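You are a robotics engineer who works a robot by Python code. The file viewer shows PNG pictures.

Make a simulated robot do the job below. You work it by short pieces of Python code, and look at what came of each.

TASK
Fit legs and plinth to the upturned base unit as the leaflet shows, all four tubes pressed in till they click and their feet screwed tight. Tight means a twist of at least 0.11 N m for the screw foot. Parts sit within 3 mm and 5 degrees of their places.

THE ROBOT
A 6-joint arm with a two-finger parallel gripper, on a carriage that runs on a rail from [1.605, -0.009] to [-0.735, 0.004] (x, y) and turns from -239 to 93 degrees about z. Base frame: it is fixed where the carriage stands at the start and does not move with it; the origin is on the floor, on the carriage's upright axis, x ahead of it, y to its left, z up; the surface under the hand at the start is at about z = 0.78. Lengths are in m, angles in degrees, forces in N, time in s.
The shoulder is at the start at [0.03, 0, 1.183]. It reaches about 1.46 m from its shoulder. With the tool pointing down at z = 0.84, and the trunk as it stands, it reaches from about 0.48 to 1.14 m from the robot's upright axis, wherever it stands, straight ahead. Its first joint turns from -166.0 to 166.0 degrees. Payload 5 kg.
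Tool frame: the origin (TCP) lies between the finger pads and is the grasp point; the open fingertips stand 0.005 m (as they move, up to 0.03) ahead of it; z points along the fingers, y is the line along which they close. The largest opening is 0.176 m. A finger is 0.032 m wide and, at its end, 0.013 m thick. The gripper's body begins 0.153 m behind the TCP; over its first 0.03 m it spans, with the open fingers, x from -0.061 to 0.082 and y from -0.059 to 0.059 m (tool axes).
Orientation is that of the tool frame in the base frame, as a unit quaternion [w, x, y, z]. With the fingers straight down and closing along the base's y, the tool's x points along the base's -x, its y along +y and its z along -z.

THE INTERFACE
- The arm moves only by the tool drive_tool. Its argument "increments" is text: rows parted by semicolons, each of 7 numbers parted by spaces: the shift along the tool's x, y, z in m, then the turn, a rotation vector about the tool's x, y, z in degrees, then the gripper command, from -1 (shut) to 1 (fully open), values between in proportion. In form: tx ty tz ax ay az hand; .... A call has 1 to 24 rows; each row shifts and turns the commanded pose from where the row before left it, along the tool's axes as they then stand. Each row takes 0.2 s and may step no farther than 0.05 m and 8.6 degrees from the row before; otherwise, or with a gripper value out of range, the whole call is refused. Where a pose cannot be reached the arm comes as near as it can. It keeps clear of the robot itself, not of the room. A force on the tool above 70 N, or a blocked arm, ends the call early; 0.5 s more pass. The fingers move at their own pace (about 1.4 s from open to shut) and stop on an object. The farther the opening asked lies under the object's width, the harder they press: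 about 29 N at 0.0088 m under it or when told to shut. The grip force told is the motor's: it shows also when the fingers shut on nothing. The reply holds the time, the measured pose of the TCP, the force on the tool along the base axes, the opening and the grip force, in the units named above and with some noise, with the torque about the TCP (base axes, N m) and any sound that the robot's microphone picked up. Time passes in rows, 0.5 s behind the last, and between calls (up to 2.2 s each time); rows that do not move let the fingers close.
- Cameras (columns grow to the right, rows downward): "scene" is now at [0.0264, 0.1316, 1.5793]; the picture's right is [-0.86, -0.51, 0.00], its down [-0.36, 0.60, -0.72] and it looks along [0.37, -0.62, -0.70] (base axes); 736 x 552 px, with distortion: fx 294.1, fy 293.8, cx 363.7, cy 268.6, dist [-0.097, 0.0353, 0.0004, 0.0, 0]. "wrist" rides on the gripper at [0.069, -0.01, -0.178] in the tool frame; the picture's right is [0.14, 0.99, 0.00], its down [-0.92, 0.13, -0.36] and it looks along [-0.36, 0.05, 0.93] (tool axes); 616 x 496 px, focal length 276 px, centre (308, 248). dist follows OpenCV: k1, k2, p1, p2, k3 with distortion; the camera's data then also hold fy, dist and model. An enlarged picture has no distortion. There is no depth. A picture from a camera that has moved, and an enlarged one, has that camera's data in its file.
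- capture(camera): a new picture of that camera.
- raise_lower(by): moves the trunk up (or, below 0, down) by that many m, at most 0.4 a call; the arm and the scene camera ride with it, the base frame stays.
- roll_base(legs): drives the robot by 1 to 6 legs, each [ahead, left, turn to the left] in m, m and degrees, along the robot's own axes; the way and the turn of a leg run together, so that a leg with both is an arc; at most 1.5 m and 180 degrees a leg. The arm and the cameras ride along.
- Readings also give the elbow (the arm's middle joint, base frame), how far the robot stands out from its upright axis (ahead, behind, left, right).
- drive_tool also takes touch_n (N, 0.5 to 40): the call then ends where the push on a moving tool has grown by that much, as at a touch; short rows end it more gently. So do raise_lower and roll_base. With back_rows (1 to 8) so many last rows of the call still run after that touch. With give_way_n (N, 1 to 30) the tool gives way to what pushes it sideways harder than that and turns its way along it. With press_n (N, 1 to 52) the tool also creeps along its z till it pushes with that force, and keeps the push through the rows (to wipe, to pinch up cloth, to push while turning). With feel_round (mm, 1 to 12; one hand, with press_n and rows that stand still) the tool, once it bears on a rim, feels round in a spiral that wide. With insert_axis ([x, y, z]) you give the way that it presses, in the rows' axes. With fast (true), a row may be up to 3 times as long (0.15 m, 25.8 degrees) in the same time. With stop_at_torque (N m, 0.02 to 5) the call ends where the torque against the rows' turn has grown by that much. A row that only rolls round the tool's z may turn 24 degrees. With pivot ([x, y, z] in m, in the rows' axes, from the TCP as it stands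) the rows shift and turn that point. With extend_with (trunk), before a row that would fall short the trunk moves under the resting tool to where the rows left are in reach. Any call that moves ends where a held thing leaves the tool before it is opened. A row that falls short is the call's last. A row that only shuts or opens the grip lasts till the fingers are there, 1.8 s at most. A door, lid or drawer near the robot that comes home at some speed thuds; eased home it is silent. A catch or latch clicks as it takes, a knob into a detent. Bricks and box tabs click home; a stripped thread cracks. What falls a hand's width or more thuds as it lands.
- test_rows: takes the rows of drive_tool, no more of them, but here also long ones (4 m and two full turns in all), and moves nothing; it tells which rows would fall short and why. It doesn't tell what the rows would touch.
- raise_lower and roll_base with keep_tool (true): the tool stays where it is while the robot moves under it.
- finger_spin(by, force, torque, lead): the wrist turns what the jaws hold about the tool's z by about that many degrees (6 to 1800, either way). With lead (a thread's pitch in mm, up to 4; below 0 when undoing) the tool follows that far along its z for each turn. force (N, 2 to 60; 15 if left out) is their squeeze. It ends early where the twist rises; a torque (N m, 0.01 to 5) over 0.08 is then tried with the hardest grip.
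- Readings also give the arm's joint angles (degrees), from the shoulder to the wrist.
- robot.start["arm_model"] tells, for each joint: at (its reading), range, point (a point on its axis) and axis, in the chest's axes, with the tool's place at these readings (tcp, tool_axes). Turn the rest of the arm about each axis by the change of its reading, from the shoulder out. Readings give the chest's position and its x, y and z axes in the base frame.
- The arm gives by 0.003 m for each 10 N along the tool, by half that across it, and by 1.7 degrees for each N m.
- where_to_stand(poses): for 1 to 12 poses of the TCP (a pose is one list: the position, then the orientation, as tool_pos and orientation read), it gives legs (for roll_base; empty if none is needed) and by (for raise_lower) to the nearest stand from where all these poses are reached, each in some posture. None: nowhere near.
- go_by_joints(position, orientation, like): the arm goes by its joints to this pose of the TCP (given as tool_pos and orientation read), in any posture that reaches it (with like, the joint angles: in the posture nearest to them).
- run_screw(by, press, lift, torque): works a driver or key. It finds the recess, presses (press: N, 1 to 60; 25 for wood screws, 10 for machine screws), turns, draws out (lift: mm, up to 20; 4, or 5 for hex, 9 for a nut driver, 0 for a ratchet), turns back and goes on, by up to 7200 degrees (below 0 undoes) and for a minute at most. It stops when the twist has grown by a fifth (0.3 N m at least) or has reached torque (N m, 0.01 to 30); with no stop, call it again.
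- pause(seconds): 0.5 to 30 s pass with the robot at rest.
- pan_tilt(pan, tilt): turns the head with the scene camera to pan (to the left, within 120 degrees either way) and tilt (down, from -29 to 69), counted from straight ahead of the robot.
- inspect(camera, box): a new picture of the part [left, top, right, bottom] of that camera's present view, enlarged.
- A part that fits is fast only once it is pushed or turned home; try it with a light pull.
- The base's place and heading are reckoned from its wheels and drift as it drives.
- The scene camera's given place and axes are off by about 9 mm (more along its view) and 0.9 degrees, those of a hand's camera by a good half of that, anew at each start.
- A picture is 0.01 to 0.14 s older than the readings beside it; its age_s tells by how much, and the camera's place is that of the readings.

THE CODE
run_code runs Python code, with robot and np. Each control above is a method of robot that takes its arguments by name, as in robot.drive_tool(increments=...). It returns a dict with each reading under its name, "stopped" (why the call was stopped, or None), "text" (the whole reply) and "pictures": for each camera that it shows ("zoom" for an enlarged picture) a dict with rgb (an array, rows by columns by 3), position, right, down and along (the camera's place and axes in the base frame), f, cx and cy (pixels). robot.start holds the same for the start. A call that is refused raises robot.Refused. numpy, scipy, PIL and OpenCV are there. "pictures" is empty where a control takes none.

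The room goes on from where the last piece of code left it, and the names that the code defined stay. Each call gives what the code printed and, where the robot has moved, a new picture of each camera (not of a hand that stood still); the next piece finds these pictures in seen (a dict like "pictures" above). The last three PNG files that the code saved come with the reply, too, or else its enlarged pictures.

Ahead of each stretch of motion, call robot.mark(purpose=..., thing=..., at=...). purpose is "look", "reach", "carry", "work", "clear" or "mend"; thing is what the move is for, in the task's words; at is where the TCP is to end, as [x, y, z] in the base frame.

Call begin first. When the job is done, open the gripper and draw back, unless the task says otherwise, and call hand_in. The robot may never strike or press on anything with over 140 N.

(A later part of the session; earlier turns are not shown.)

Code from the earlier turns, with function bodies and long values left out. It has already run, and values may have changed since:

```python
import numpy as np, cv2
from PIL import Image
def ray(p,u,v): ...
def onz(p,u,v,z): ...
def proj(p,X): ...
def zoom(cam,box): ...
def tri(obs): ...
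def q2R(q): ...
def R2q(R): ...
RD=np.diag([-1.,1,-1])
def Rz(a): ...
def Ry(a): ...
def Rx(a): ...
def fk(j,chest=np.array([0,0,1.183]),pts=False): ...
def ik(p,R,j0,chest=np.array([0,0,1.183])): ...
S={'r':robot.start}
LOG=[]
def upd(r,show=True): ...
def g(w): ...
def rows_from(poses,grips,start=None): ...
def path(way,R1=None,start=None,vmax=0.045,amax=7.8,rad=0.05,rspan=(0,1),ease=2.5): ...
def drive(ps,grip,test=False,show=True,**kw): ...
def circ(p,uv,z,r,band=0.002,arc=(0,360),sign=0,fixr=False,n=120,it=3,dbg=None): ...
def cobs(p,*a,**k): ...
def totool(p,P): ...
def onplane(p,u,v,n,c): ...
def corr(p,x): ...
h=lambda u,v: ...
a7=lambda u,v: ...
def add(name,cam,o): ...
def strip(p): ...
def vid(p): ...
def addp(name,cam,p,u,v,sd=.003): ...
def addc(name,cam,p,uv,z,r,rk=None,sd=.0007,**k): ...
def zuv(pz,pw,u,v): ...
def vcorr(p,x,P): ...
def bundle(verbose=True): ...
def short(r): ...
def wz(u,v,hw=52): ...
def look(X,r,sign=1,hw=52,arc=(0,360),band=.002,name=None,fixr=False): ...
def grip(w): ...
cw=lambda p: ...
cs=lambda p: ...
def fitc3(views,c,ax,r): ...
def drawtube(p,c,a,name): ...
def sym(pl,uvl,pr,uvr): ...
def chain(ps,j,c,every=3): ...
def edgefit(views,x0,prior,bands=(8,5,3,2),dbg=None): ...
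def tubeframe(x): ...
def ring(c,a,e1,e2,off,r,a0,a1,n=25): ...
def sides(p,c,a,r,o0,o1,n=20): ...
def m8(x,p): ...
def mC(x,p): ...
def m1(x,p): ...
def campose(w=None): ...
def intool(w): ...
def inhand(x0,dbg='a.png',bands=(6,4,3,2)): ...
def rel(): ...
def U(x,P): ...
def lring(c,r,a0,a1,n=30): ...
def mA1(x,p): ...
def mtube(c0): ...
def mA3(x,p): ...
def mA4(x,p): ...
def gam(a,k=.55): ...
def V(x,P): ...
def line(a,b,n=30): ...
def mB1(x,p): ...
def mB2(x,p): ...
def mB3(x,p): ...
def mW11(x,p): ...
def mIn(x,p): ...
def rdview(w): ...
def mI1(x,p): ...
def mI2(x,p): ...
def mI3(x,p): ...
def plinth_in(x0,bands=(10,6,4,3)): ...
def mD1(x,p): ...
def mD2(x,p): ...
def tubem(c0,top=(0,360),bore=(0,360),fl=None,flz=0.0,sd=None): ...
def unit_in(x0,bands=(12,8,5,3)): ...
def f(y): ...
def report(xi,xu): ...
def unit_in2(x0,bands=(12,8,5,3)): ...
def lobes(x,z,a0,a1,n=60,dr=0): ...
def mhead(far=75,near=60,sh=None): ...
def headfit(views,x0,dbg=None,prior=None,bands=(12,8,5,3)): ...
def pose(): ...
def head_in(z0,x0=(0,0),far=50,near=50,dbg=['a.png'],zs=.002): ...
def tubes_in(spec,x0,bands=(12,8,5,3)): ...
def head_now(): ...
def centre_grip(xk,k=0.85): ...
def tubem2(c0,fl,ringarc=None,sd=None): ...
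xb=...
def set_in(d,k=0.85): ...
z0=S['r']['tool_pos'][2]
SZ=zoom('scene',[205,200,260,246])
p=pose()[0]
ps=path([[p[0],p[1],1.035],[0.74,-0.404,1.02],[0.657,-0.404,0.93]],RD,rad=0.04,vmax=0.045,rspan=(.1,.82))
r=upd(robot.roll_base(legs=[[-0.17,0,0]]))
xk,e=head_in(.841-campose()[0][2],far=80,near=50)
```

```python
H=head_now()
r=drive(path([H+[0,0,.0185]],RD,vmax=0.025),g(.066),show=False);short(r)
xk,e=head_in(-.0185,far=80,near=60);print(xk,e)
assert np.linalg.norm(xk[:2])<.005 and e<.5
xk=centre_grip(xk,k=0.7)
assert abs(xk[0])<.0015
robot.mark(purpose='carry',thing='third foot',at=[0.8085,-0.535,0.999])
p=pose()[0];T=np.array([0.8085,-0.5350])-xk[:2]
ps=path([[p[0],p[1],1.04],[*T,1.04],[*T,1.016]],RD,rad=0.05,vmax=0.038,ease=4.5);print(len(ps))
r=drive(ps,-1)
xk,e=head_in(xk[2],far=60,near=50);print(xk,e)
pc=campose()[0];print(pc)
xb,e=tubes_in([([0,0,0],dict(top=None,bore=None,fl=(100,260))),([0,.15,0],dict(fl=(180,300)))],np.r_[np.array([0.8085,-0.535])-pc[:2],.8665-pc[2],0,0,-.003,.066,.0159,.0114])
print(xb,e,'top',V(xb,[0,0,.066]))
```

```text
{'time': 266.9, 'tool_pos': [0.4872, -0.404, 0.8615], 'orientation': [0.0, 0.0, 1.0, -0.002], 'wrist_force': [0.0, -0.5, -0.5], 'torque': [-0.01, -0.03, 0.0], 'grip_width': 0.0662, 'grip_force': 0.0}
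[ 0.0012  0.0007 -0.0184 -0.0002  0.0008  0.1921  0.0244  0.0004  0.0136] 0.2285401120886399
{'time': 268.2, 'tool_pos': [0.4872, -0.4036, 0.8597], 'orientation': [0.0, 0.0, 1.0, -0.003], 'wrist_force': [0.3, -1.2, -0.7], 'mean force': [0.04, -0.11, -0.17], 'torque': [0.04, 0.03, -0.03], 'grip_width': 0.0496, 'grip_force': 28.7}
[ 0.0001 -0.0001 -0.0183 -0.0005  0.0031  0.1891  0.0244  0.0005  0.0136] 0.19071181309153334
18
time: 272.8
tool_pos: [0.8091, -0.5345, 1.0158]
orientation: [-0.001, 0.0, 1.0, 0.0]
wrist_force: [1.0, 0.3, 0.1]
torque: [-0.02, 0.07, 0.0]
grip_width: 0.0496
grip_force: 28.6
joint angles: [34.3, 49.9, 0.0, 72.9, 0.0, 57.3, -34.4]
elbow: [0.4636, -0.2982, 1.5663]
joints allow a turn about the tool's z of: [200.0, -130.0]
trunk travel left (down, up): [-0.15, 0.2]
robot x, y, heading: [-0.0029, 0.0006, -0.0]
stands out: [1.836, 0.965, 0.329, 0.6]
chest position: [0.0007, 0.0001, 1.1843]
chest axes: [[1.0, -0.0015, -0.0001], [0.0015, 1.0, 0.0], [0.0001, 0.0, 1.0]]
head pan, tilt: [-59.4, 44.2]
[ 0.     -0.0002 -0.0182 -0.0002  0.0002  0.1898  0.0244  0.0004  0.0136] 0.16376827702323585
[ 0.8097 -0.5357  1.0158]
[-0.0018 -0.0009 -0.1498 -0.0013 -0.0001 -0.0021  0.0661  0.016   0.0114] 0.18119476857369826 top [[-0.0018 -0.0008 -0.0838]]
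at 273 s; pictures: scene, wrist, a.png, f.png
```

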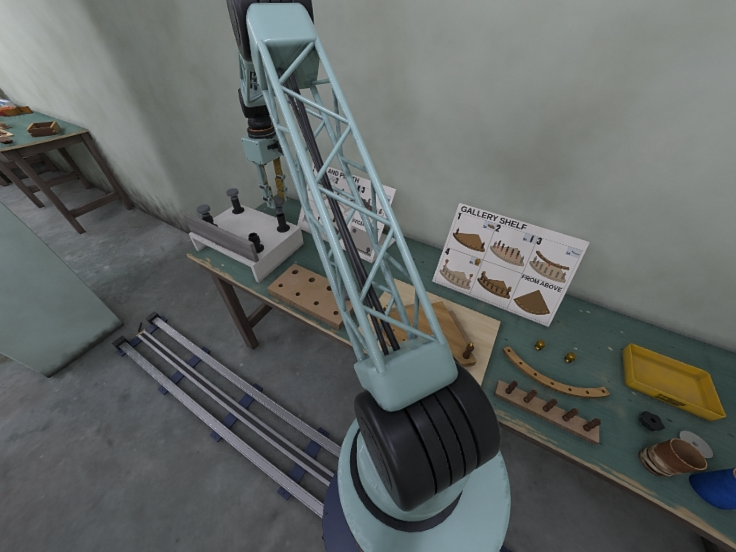

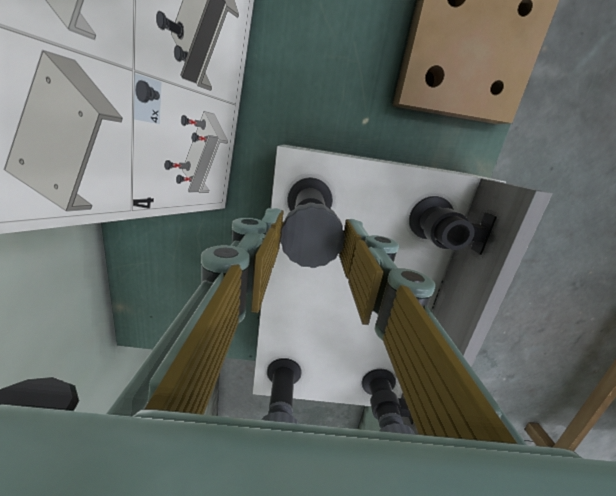

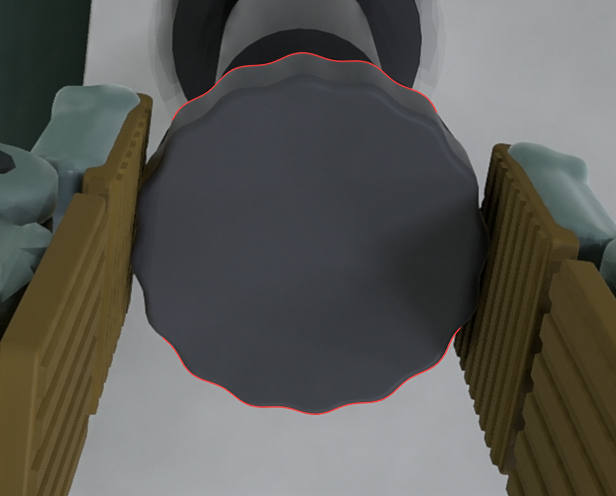

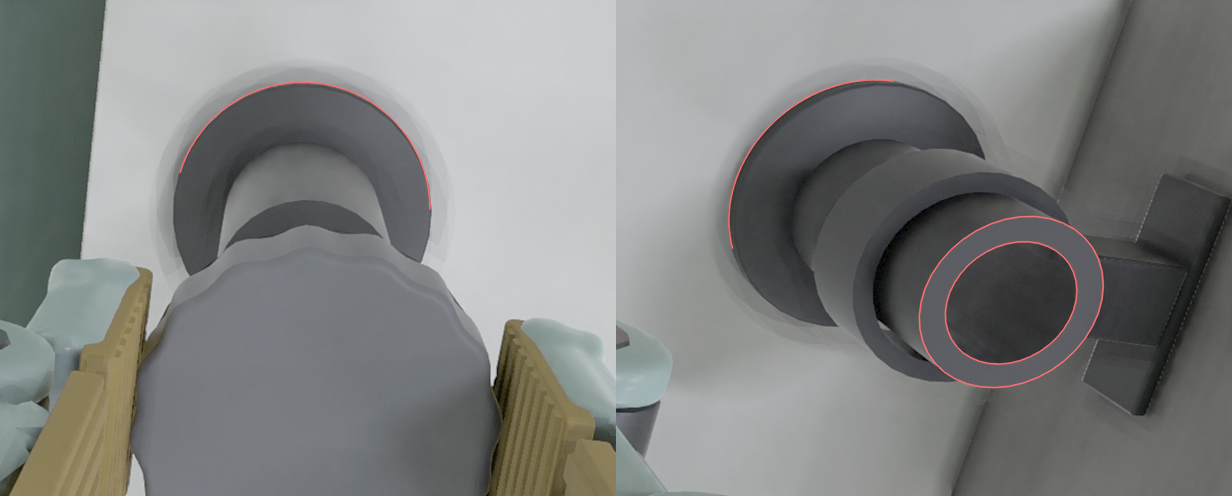

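```python
def screw(name,at,box):
    global xk
    z0=S['r']['tool_pos'][2]
    r=set_in(V(xb,[0,0,.066])[0][:2]-xk[:2]);print('sank',z0-r['tool_pos'][2])
    xk,e=head_in(xk[2],far=60,near=50);print(xk,e)
    Image.fromarray(gam(zoom('scene',box)['rgb'],.6)).save('h.png')
    assert z0-r['tool_pos'][2]>0.0145
    robot.mark(purpose='work',thing=name,at=at)
    r=upd(robot.finger_spin(by=1250,force=15,torque=0.17,lead=4))
    xk,e=head_in(xk[2],far=60,near=50);print(xk,e,head_now())
    Image.fromarray(gam(zoom('scene',box)['rgb'],.6)).save('g.png');return r
r=screw('third foot',[0.808,-0.535,0.986],[252,190,307,236])
```

```text
{'time': 274.9, 'tool_pos': [0.8074, -0.5356, 0.9987], 'orientation': [-0.001, 0.0, 1.0, 0.0], 'wrist_force': [0.7, 1.1, 0.4], 'torque': [-0.01, -0.02, 0.03], 'grip_width': 0.0496, 'grip_force': 28.8, 'stopped': "stopped in row 8: the force on the tool changed by as much as was asked; the commanded pose now lies on the row's line, as far along as the tool got"}
sank 0.017100000000000004
[ 0.0001 -0.0001 -0.0183 -0.0003  0.0009  0.1899  0.0244  0.0004  0.0136] 0.18531639984576703
time: 341.1
tool_pos: [0.8068, -0.5346, 0.9852]
orientation: [0.007, 0.858, 0.513, 0.004]
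wrist_force: [1.0, -0.5, 0.6]
mean force: [0.12, 0.18, 0.21]
torque: [0.0, 0.0, 0.01]
grip_width: 0.0731
grip_force: 0.1
joint angles: [34.5, 50.7, 0.0, 75.4, 0.1, 53.0, 83.7]
elbow: [0.4672, -0.3049, 1.5593]
trunk travel left (down, up): [-0.15, 0.2]
robot x, y, heading: [-0.0029, 0.0006, -0.0]
stands out: [1.836, 0.965, 0.329, 0.599]
chest position: [0.0006, 0.0001, 1.1843]
chest axes: [[1.0, -0.0015, 0.0], [0.0015, 1.0, 0.0], [0.0, 0.0, 1.0]]
head pan, tilt: [-59.4, 44.2]
fingers rolled: 1032.0
strokes: 8
stopped: the twist at the wrist rose to the torque asked for
[ 0.0003  0.     -0.0183  0.0023  0.0018 -0.0564  0.0244  0.0004  0.0136] 0.45670439796557877 [ 0.8067 -0.5339  0.9687]
at 341 s; pictures: scene, wrist, h.png, a.png, g.png
```

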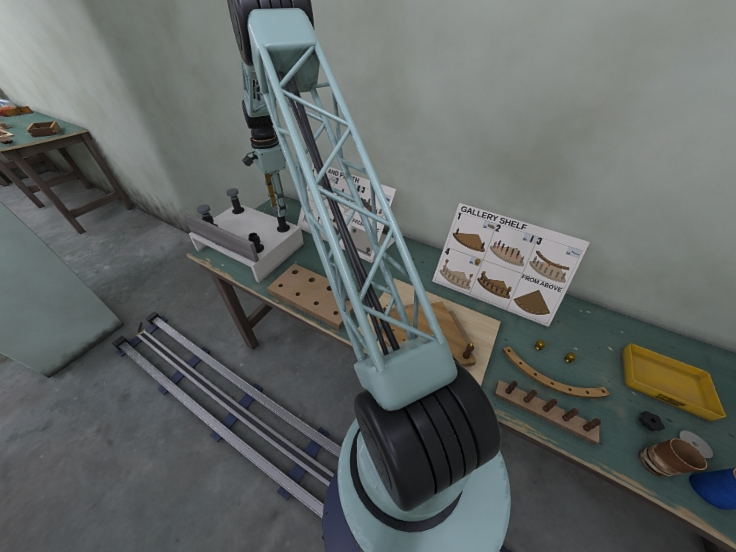

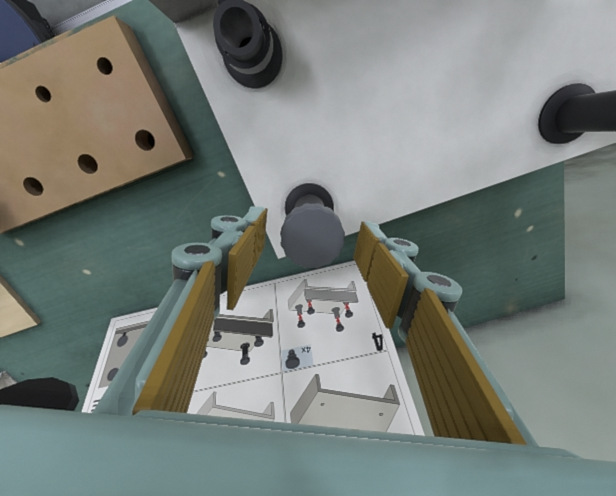

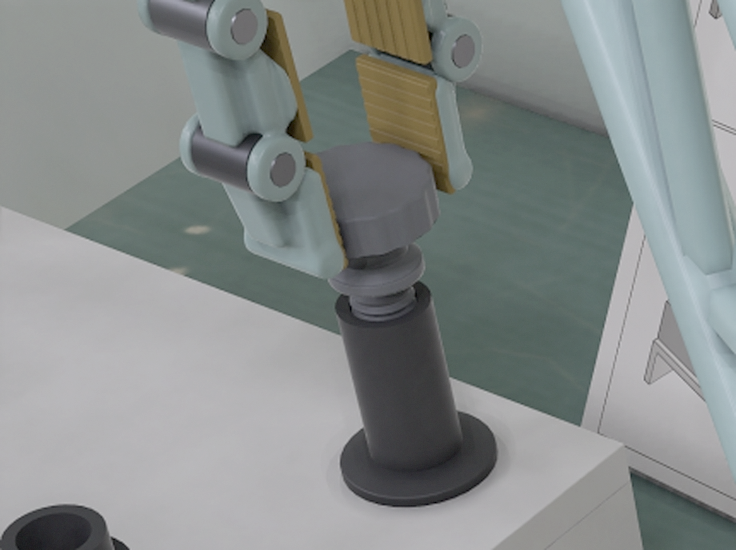

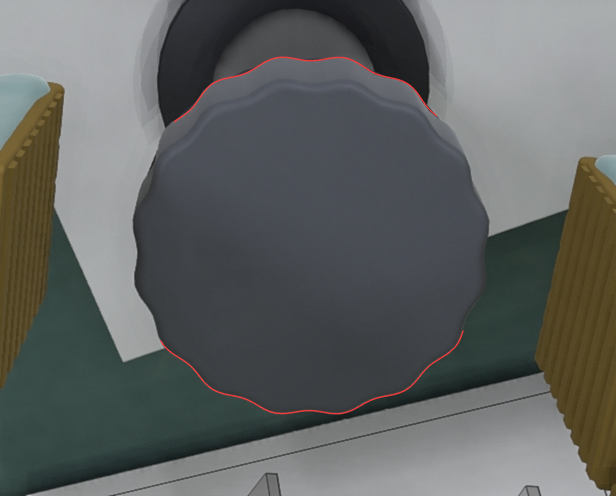

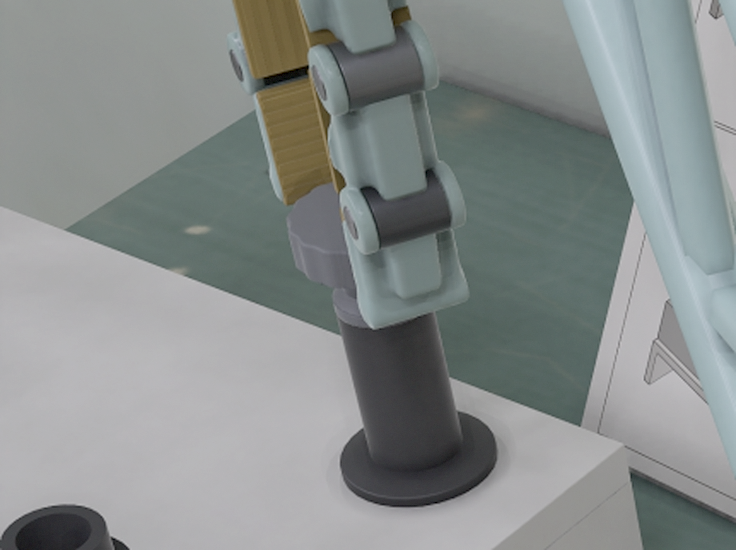

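```python
robot.mark(purpose='reach',thing='fourth foot',at=[0.408,-0.4032,0.8597])
S['R']=Rz(-118.2)@RD;p=pose()[0]
ps=path([[p[0],p[1],1.04],[0.4075,-0.4032,1.0],[0.4075,-0.4032,0.860]],RD,rad=0.04,vmax=0.044,rspan=(.04,.84),amax=8.3,ease=3);print(len(ps))
drive(ps,g(.066),test=True)
r=drive(ps,[g(.073)]*4+[g(.066)]*(len(ps)-4),show=False);S['R']=RD;short(r)
xk,e=head_in(-.0185,far=80,near=60);print(xk,e)
```

```text
20
20 every row is in reach
{'time': 345.6, 'tool_pos': [0.4072, -0.4057, 0.8572], 'orientation': [0.002, -0.001, 1.0, -0.002], 'wrist_force': [0.0, 0.4, -0.2], 'torque': [-0.02, 0.02, -0.01], 'grip_width': 0.066, 'grip_force': 0.2}
[-0.0016  0.0015 -0.0105  0.0023  0.0079  0.0185  0.0244  0.0005  0.0136] 1.2965523624476534
at 346 s; pictures: scene, wrist, a.png
```

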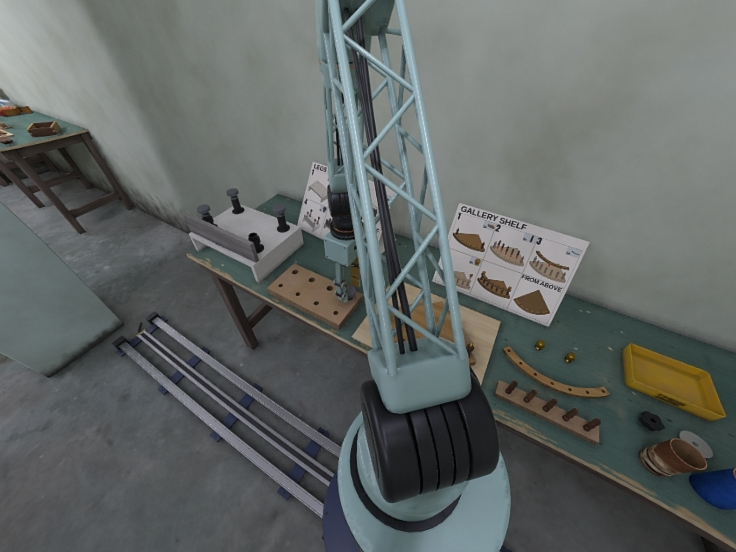

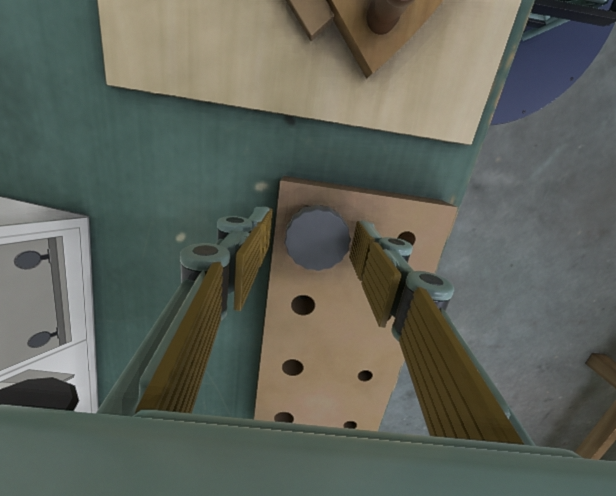

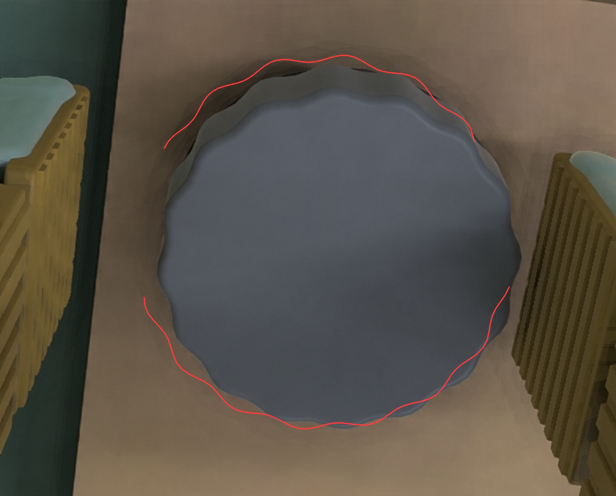

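```python
xk,e=head_in(-.016,x0=(.0005,.003),far=80,near=60);print(xk,e)
assert e<.45
xk=centre_grip(xk,k=0.75)
assert abs(xk[0])<.0015
robot.mark(purpose='carry',thing='fourth foot',at=[0.8083,-0.3848,0.999])
p=pose()[0];T=np.array([0.8083,-0.3848])-xk[:2]
ps=path([[p[0],p[1],1.04],[*T,1.04],[*T,1.016]],RD,rad=0.05,vmax=0.038,ease=4.5);print(len(ps))
r=drive(ps,-1)
xk,e=head_in(xk[2],x0=xk[:2],far=60,near=50);print(xk,e)
pc=campose()[0];print(pc)
xb,e=tubes_in([([0,0,0],dict(top=None,bore=None,fl=(110,260))),([0,-.15,0],dict(top=None,bore=None,fl=(60,200),sd=(.012,.035)))],np.r_[np.array([.8083,-.3848])-pc[:2],.8665-pc[2],0,0,-.003,.066,.0159,.0114],bands=(16,10,5,3))
print(xb,e,'top',V(xb,[0,0,.066]))
```

```text
[ 0.0004  0.0039 -0.0153  0.0006  0.002   0.1902  0.0244  0.0004  0.0136] 0.17982751034689992
{'time': 346.8, 'tool_pos': [0.4071, -0.4033, 0.8589], 'orientation': [0.003, -0.001, 1.0, -0.003], 'wrist_force': [1.0, 0.0, 0.5], 'mean force': [0.18, -0.01, 0.19], 'torque': [0.03, -0.01, -0.02], 'grip_width': 0.05, 'grip_force': 28.8}
[ 0.0004 -0.0001 -0.0175 -0.0005  0.0028  0.1916  0.0244  0.0005  0.0136] 0.2736111897569692
20
time: 351.3
tool_pos: [0.8073, -0.3839, 1.0161]
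orientation: [0.002, -0.001, 1.0, 0.001]
wrist_force: [-0.8, -0.7, -0.7]
torque: [-0.04, -0.02, 0.0]
grip_width: 0.05
grip_force: 28.6
joint angles: [26.2, 43.6, 0.0, 87.1, 0.2, 49.1, -26.5]
elbow: [0.4565, -0.2122, 1.6217]
joints allow a turn about the tool's z of: [200.0, -140.0]
trunk travel left (down, up): [-0.15, 0.2]
robot x, y, heading: [-0.0029, 0.0006, -0.0]
stands out: [1.836, 0.965, 0.329, 0.448]
chest position: [0.0006, 0.0002, 1.1843]
chest axes: [[1.0, -0.0015, 0.0], [0.0015, 1.0, -0.0001], [0.0, 0.0001, 1.0]]
head pan, tilt: [-59.4, 44.2]
[ 0.0003 -0.0002 -0.0173  0.0003  0.004   0.1912  0.0244  0.0004  0.0136] 0.2705793489712135
[ 0.8095 -0.3835  1.0162]
[-0.001  -0.0013 -0.1493 -0.0006  0.0055 -0.0025  0.066   0.0161  0.0114] 0.1975494492881345 top [[-0.0007 -0.0012 -0.0833]]
at 351 s; pictures: scene, wrist, a.png, f.png
```

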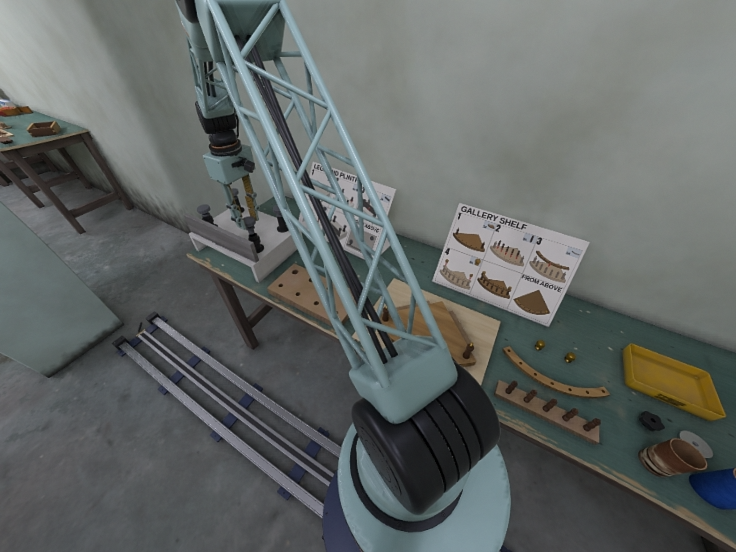

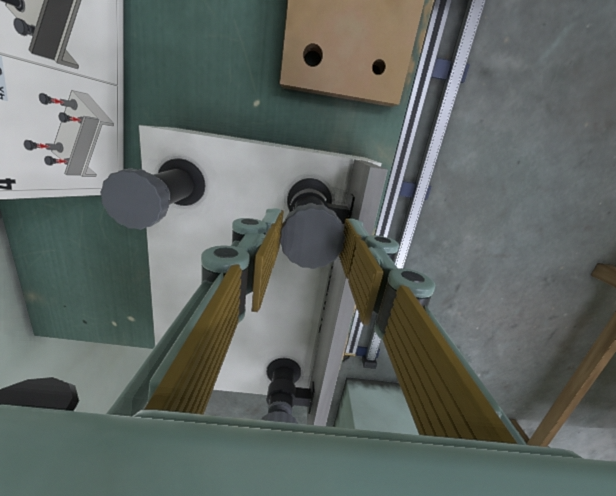

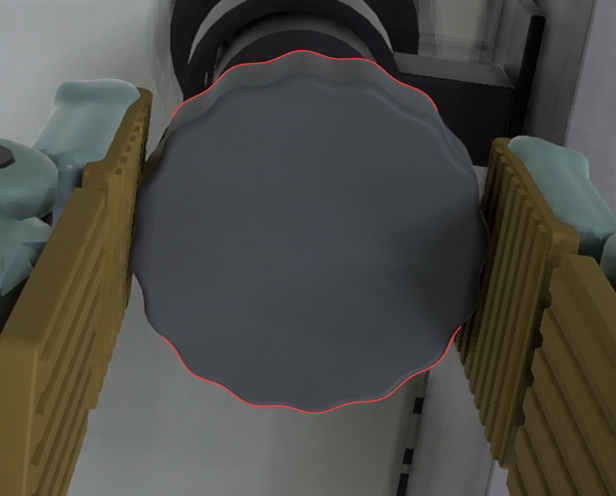

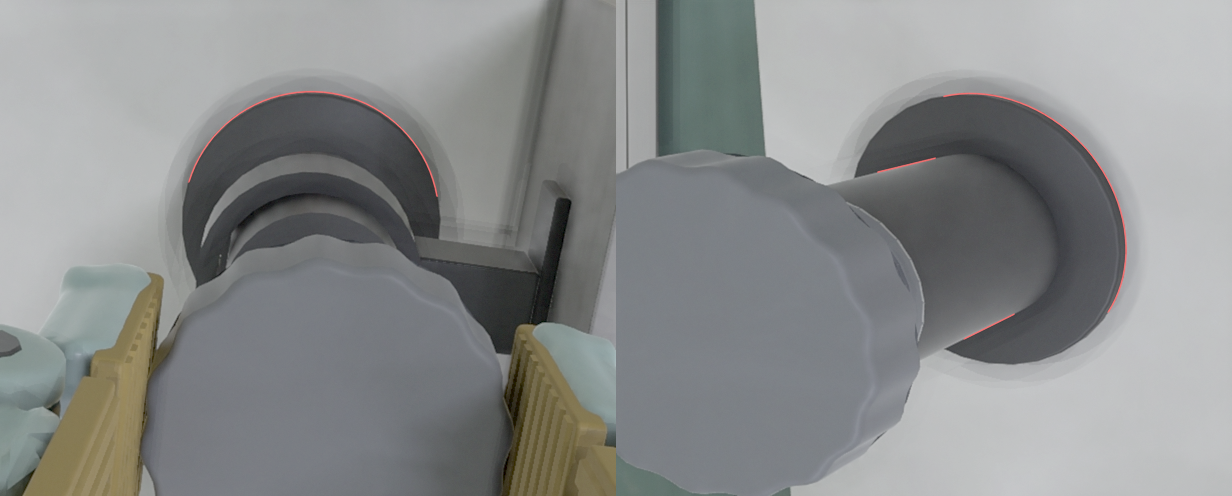

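```python
r=screw('fourth foot',[0.808,-0.385,0.985],[226,208,281,254])
```

```text
{'time': 353.4, 'tool_pos': [0.8066, -0.3848, 0.9978], 'orientation': [0.002, -0.001, 1.0, 0.0], 'wrist_force': [0.8, 0.5, 0.1], 'torque': [-0.06, -0.01, 0.02], 'grip_width': 0.0497, 'grip_force': 29.2, 'stopped': "stopped in row 8: the force on the tool changed by as much as was asked; the commanded pose now lies on the row's line, as far along as the tool got"}
sank 0.018299999999999983
[ 0.0003 -0.0002 -0.0175 -0.0027  0.0018  0.1914  0.0244  0.0005  0.0136] 0.26315498851395136
time: 419.3
tool_pos: [0.8071, -0.385, 0.9875]
orientation: [0.0, 0.857, 0.515, -0.005]
wrist_force: [0.5, 0.2, -0.2]
mean force: [-0.2, 0.06, 0.01]
torque: [0.02, 0.03, -0.01]
grip_width: 0.0733
grip_force: 0.0
joint angles: [26.0, 45.5, 0.0, 87.5, -0.8, 47.5, 92.5]
elbow: [0.4702, -0.2166, 1.6061]
trunk travel left (down, up): [-0.15, 0.2]
robot x, y, heading: [-0.0029, 0.0006, -0.0]
stands out: [1.836, 0.965, 0.329, 0.447]
chest position: [0.0006, 0.0001, 1.1843]
chest axes: [[1.0, -0.0015, 0.0], [0.0015, 1.0, 0.0], [0.0, 0.0, 1.0]]
head pan, tilt: [-59.4, 44.2]
fingers rolled: 1033.0
strokes: 8
stopped: the twist at the wrist rose to the torque asked for
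[-0.0006 -0.0002 -0.0183  0.0013  0.001  -0.0637  0.0244  0.0004  0.0136] 0.25679438212889416 [ 0.8065 -0.3852  0.9682]
at 419 s; pictures: scene, wrist, h.png, a.png, g.png
```

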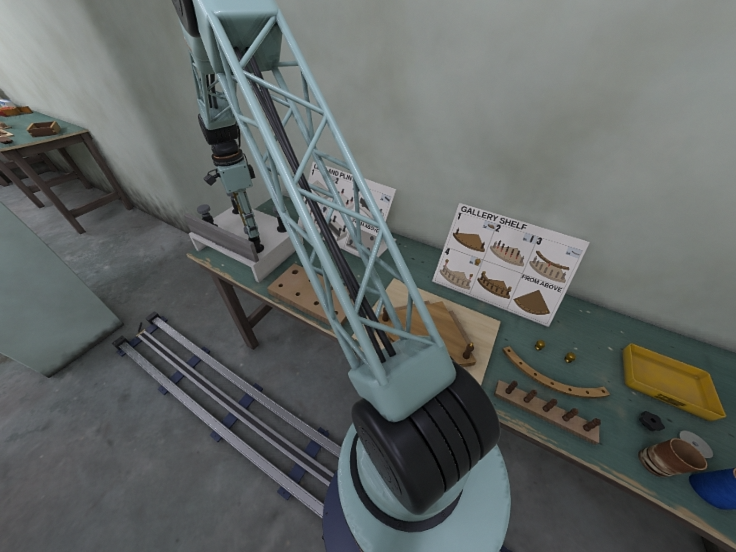

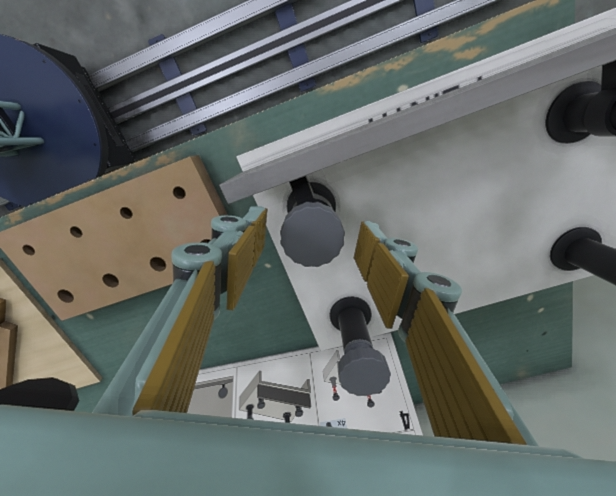

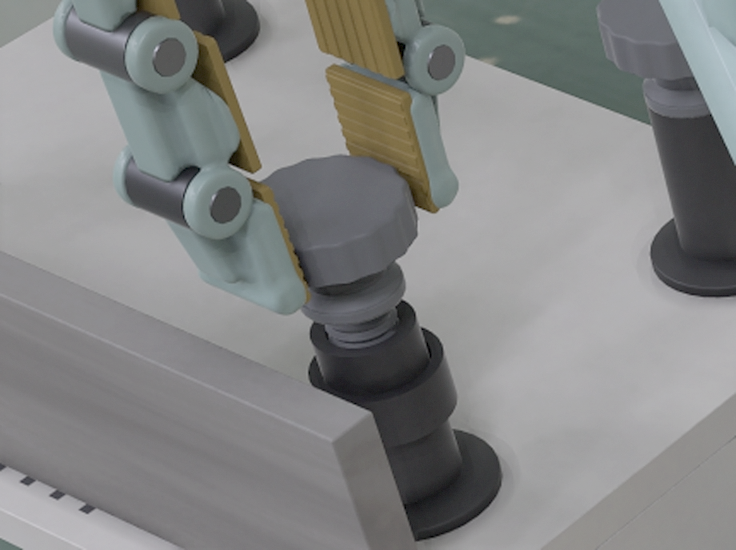

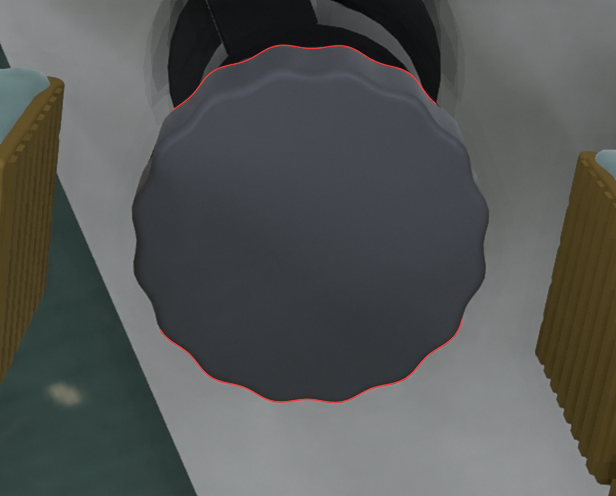

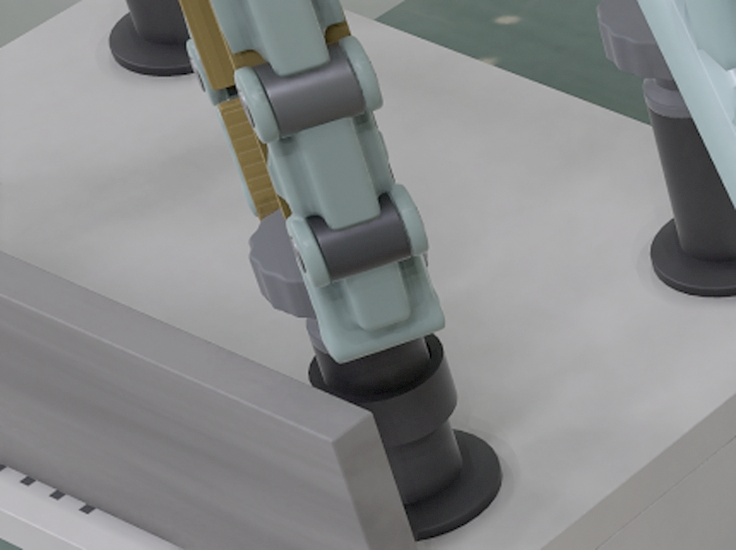

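```python
robot.mark(purpose='clear',thing='base unit',at=[0.60,-0.44,1.13])
S['R']=Rz(-118)@RD;p,R=pose()
ps=path([[p[0],p[1],1.07],[0.60,-0.44,1.13]],S['R'],rad=0.05,vmax=0.04)
r=drive(ps,[g(.073)]*3+[1.0]*(len(ps)-3))
Z1=zoom('scene',[180,178,310,285]);Z2=zoom('scene',[183,180,253,240]);Z3=zoom('scene',[232,200,302,270])
for z,n in((Z1,'a'),(Z2,'b'),(Z3,'c')): Image.fromarray(gam(z['rgb'],.7)).save(n+'.png')
print([ (L['time'],l) for L in LOG for l in L['text'].split('\n') if l.startswith('heard')])
```

```text
time: 421.9
tool_pos: [0.601, -0.44, 1.1309]
orientation: [0.003, 0.857, 0.515, -0.003]
wrist_force: [-0.4, -0.7, 0.0]
torque: [0.02, -0.01, -0.01]
grip_width: 0.176
grip_force: 0.1
joint angles: [37.2, 27.1, 0.0, 104.2, -0.6, 48.5, 81.1]
elbow: [0.2976, -0.2042, 1.741]
joints allow a turn about the tool's z of: [90.0, -250.0]
trunk travel left (down, up): [-0.15, 0.2]
robot x, y, heading: [-0.0029, 0.0006, -0.0]
stands out: [1.836, 0.965, 0.329, 0.505]
chest position: [0.0007, -0.0, 1.1843]
chest axes: [[1.0, -0.0015, 0.0], [0.0015, 1.0, 0.0001], [0.0, -0.0001, 1.0]]
head pan, tilt: [-59.4, 44.2]
[(11.9, 'heard: snap'), (23.5, 'heard: snap'), (45.2, 'heard: snap'), (61.2, 'heard: snap')]
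at 422 s; pictures: scene, wrist, a.png, b.png, c.png
```

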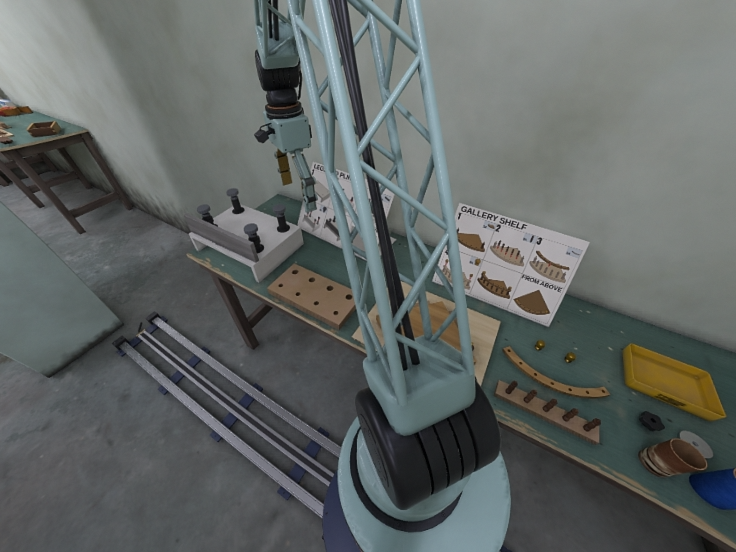

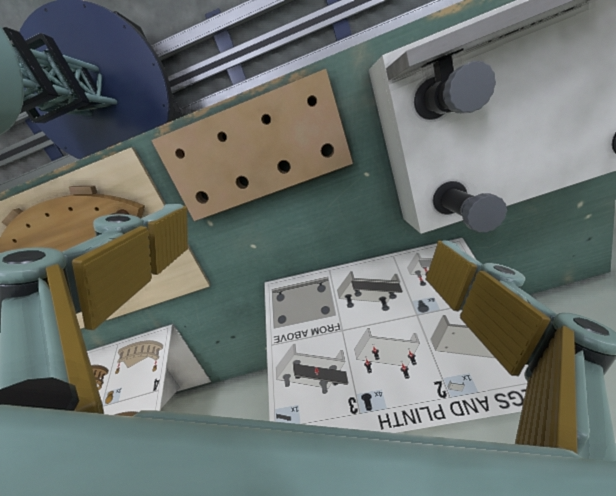

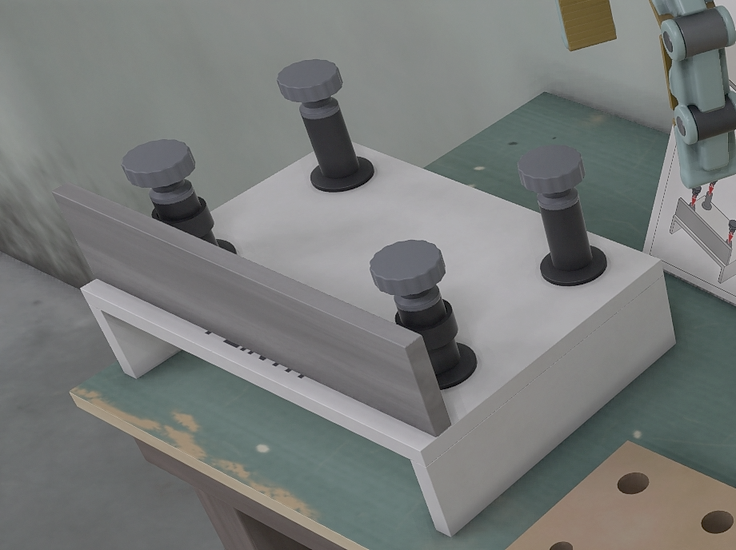

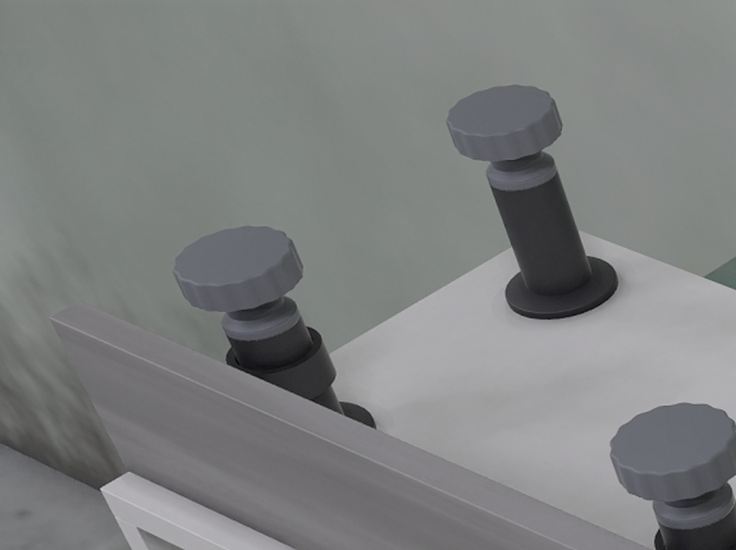

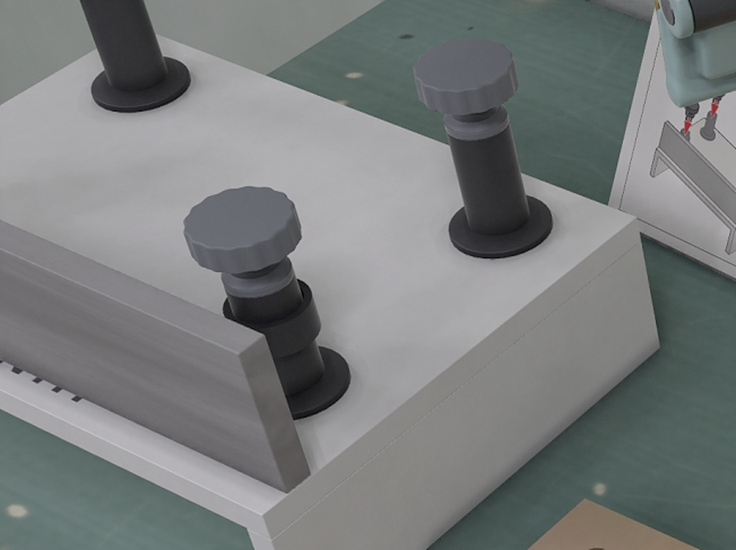

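Request:
hand_in()

```text
Handed in.
```

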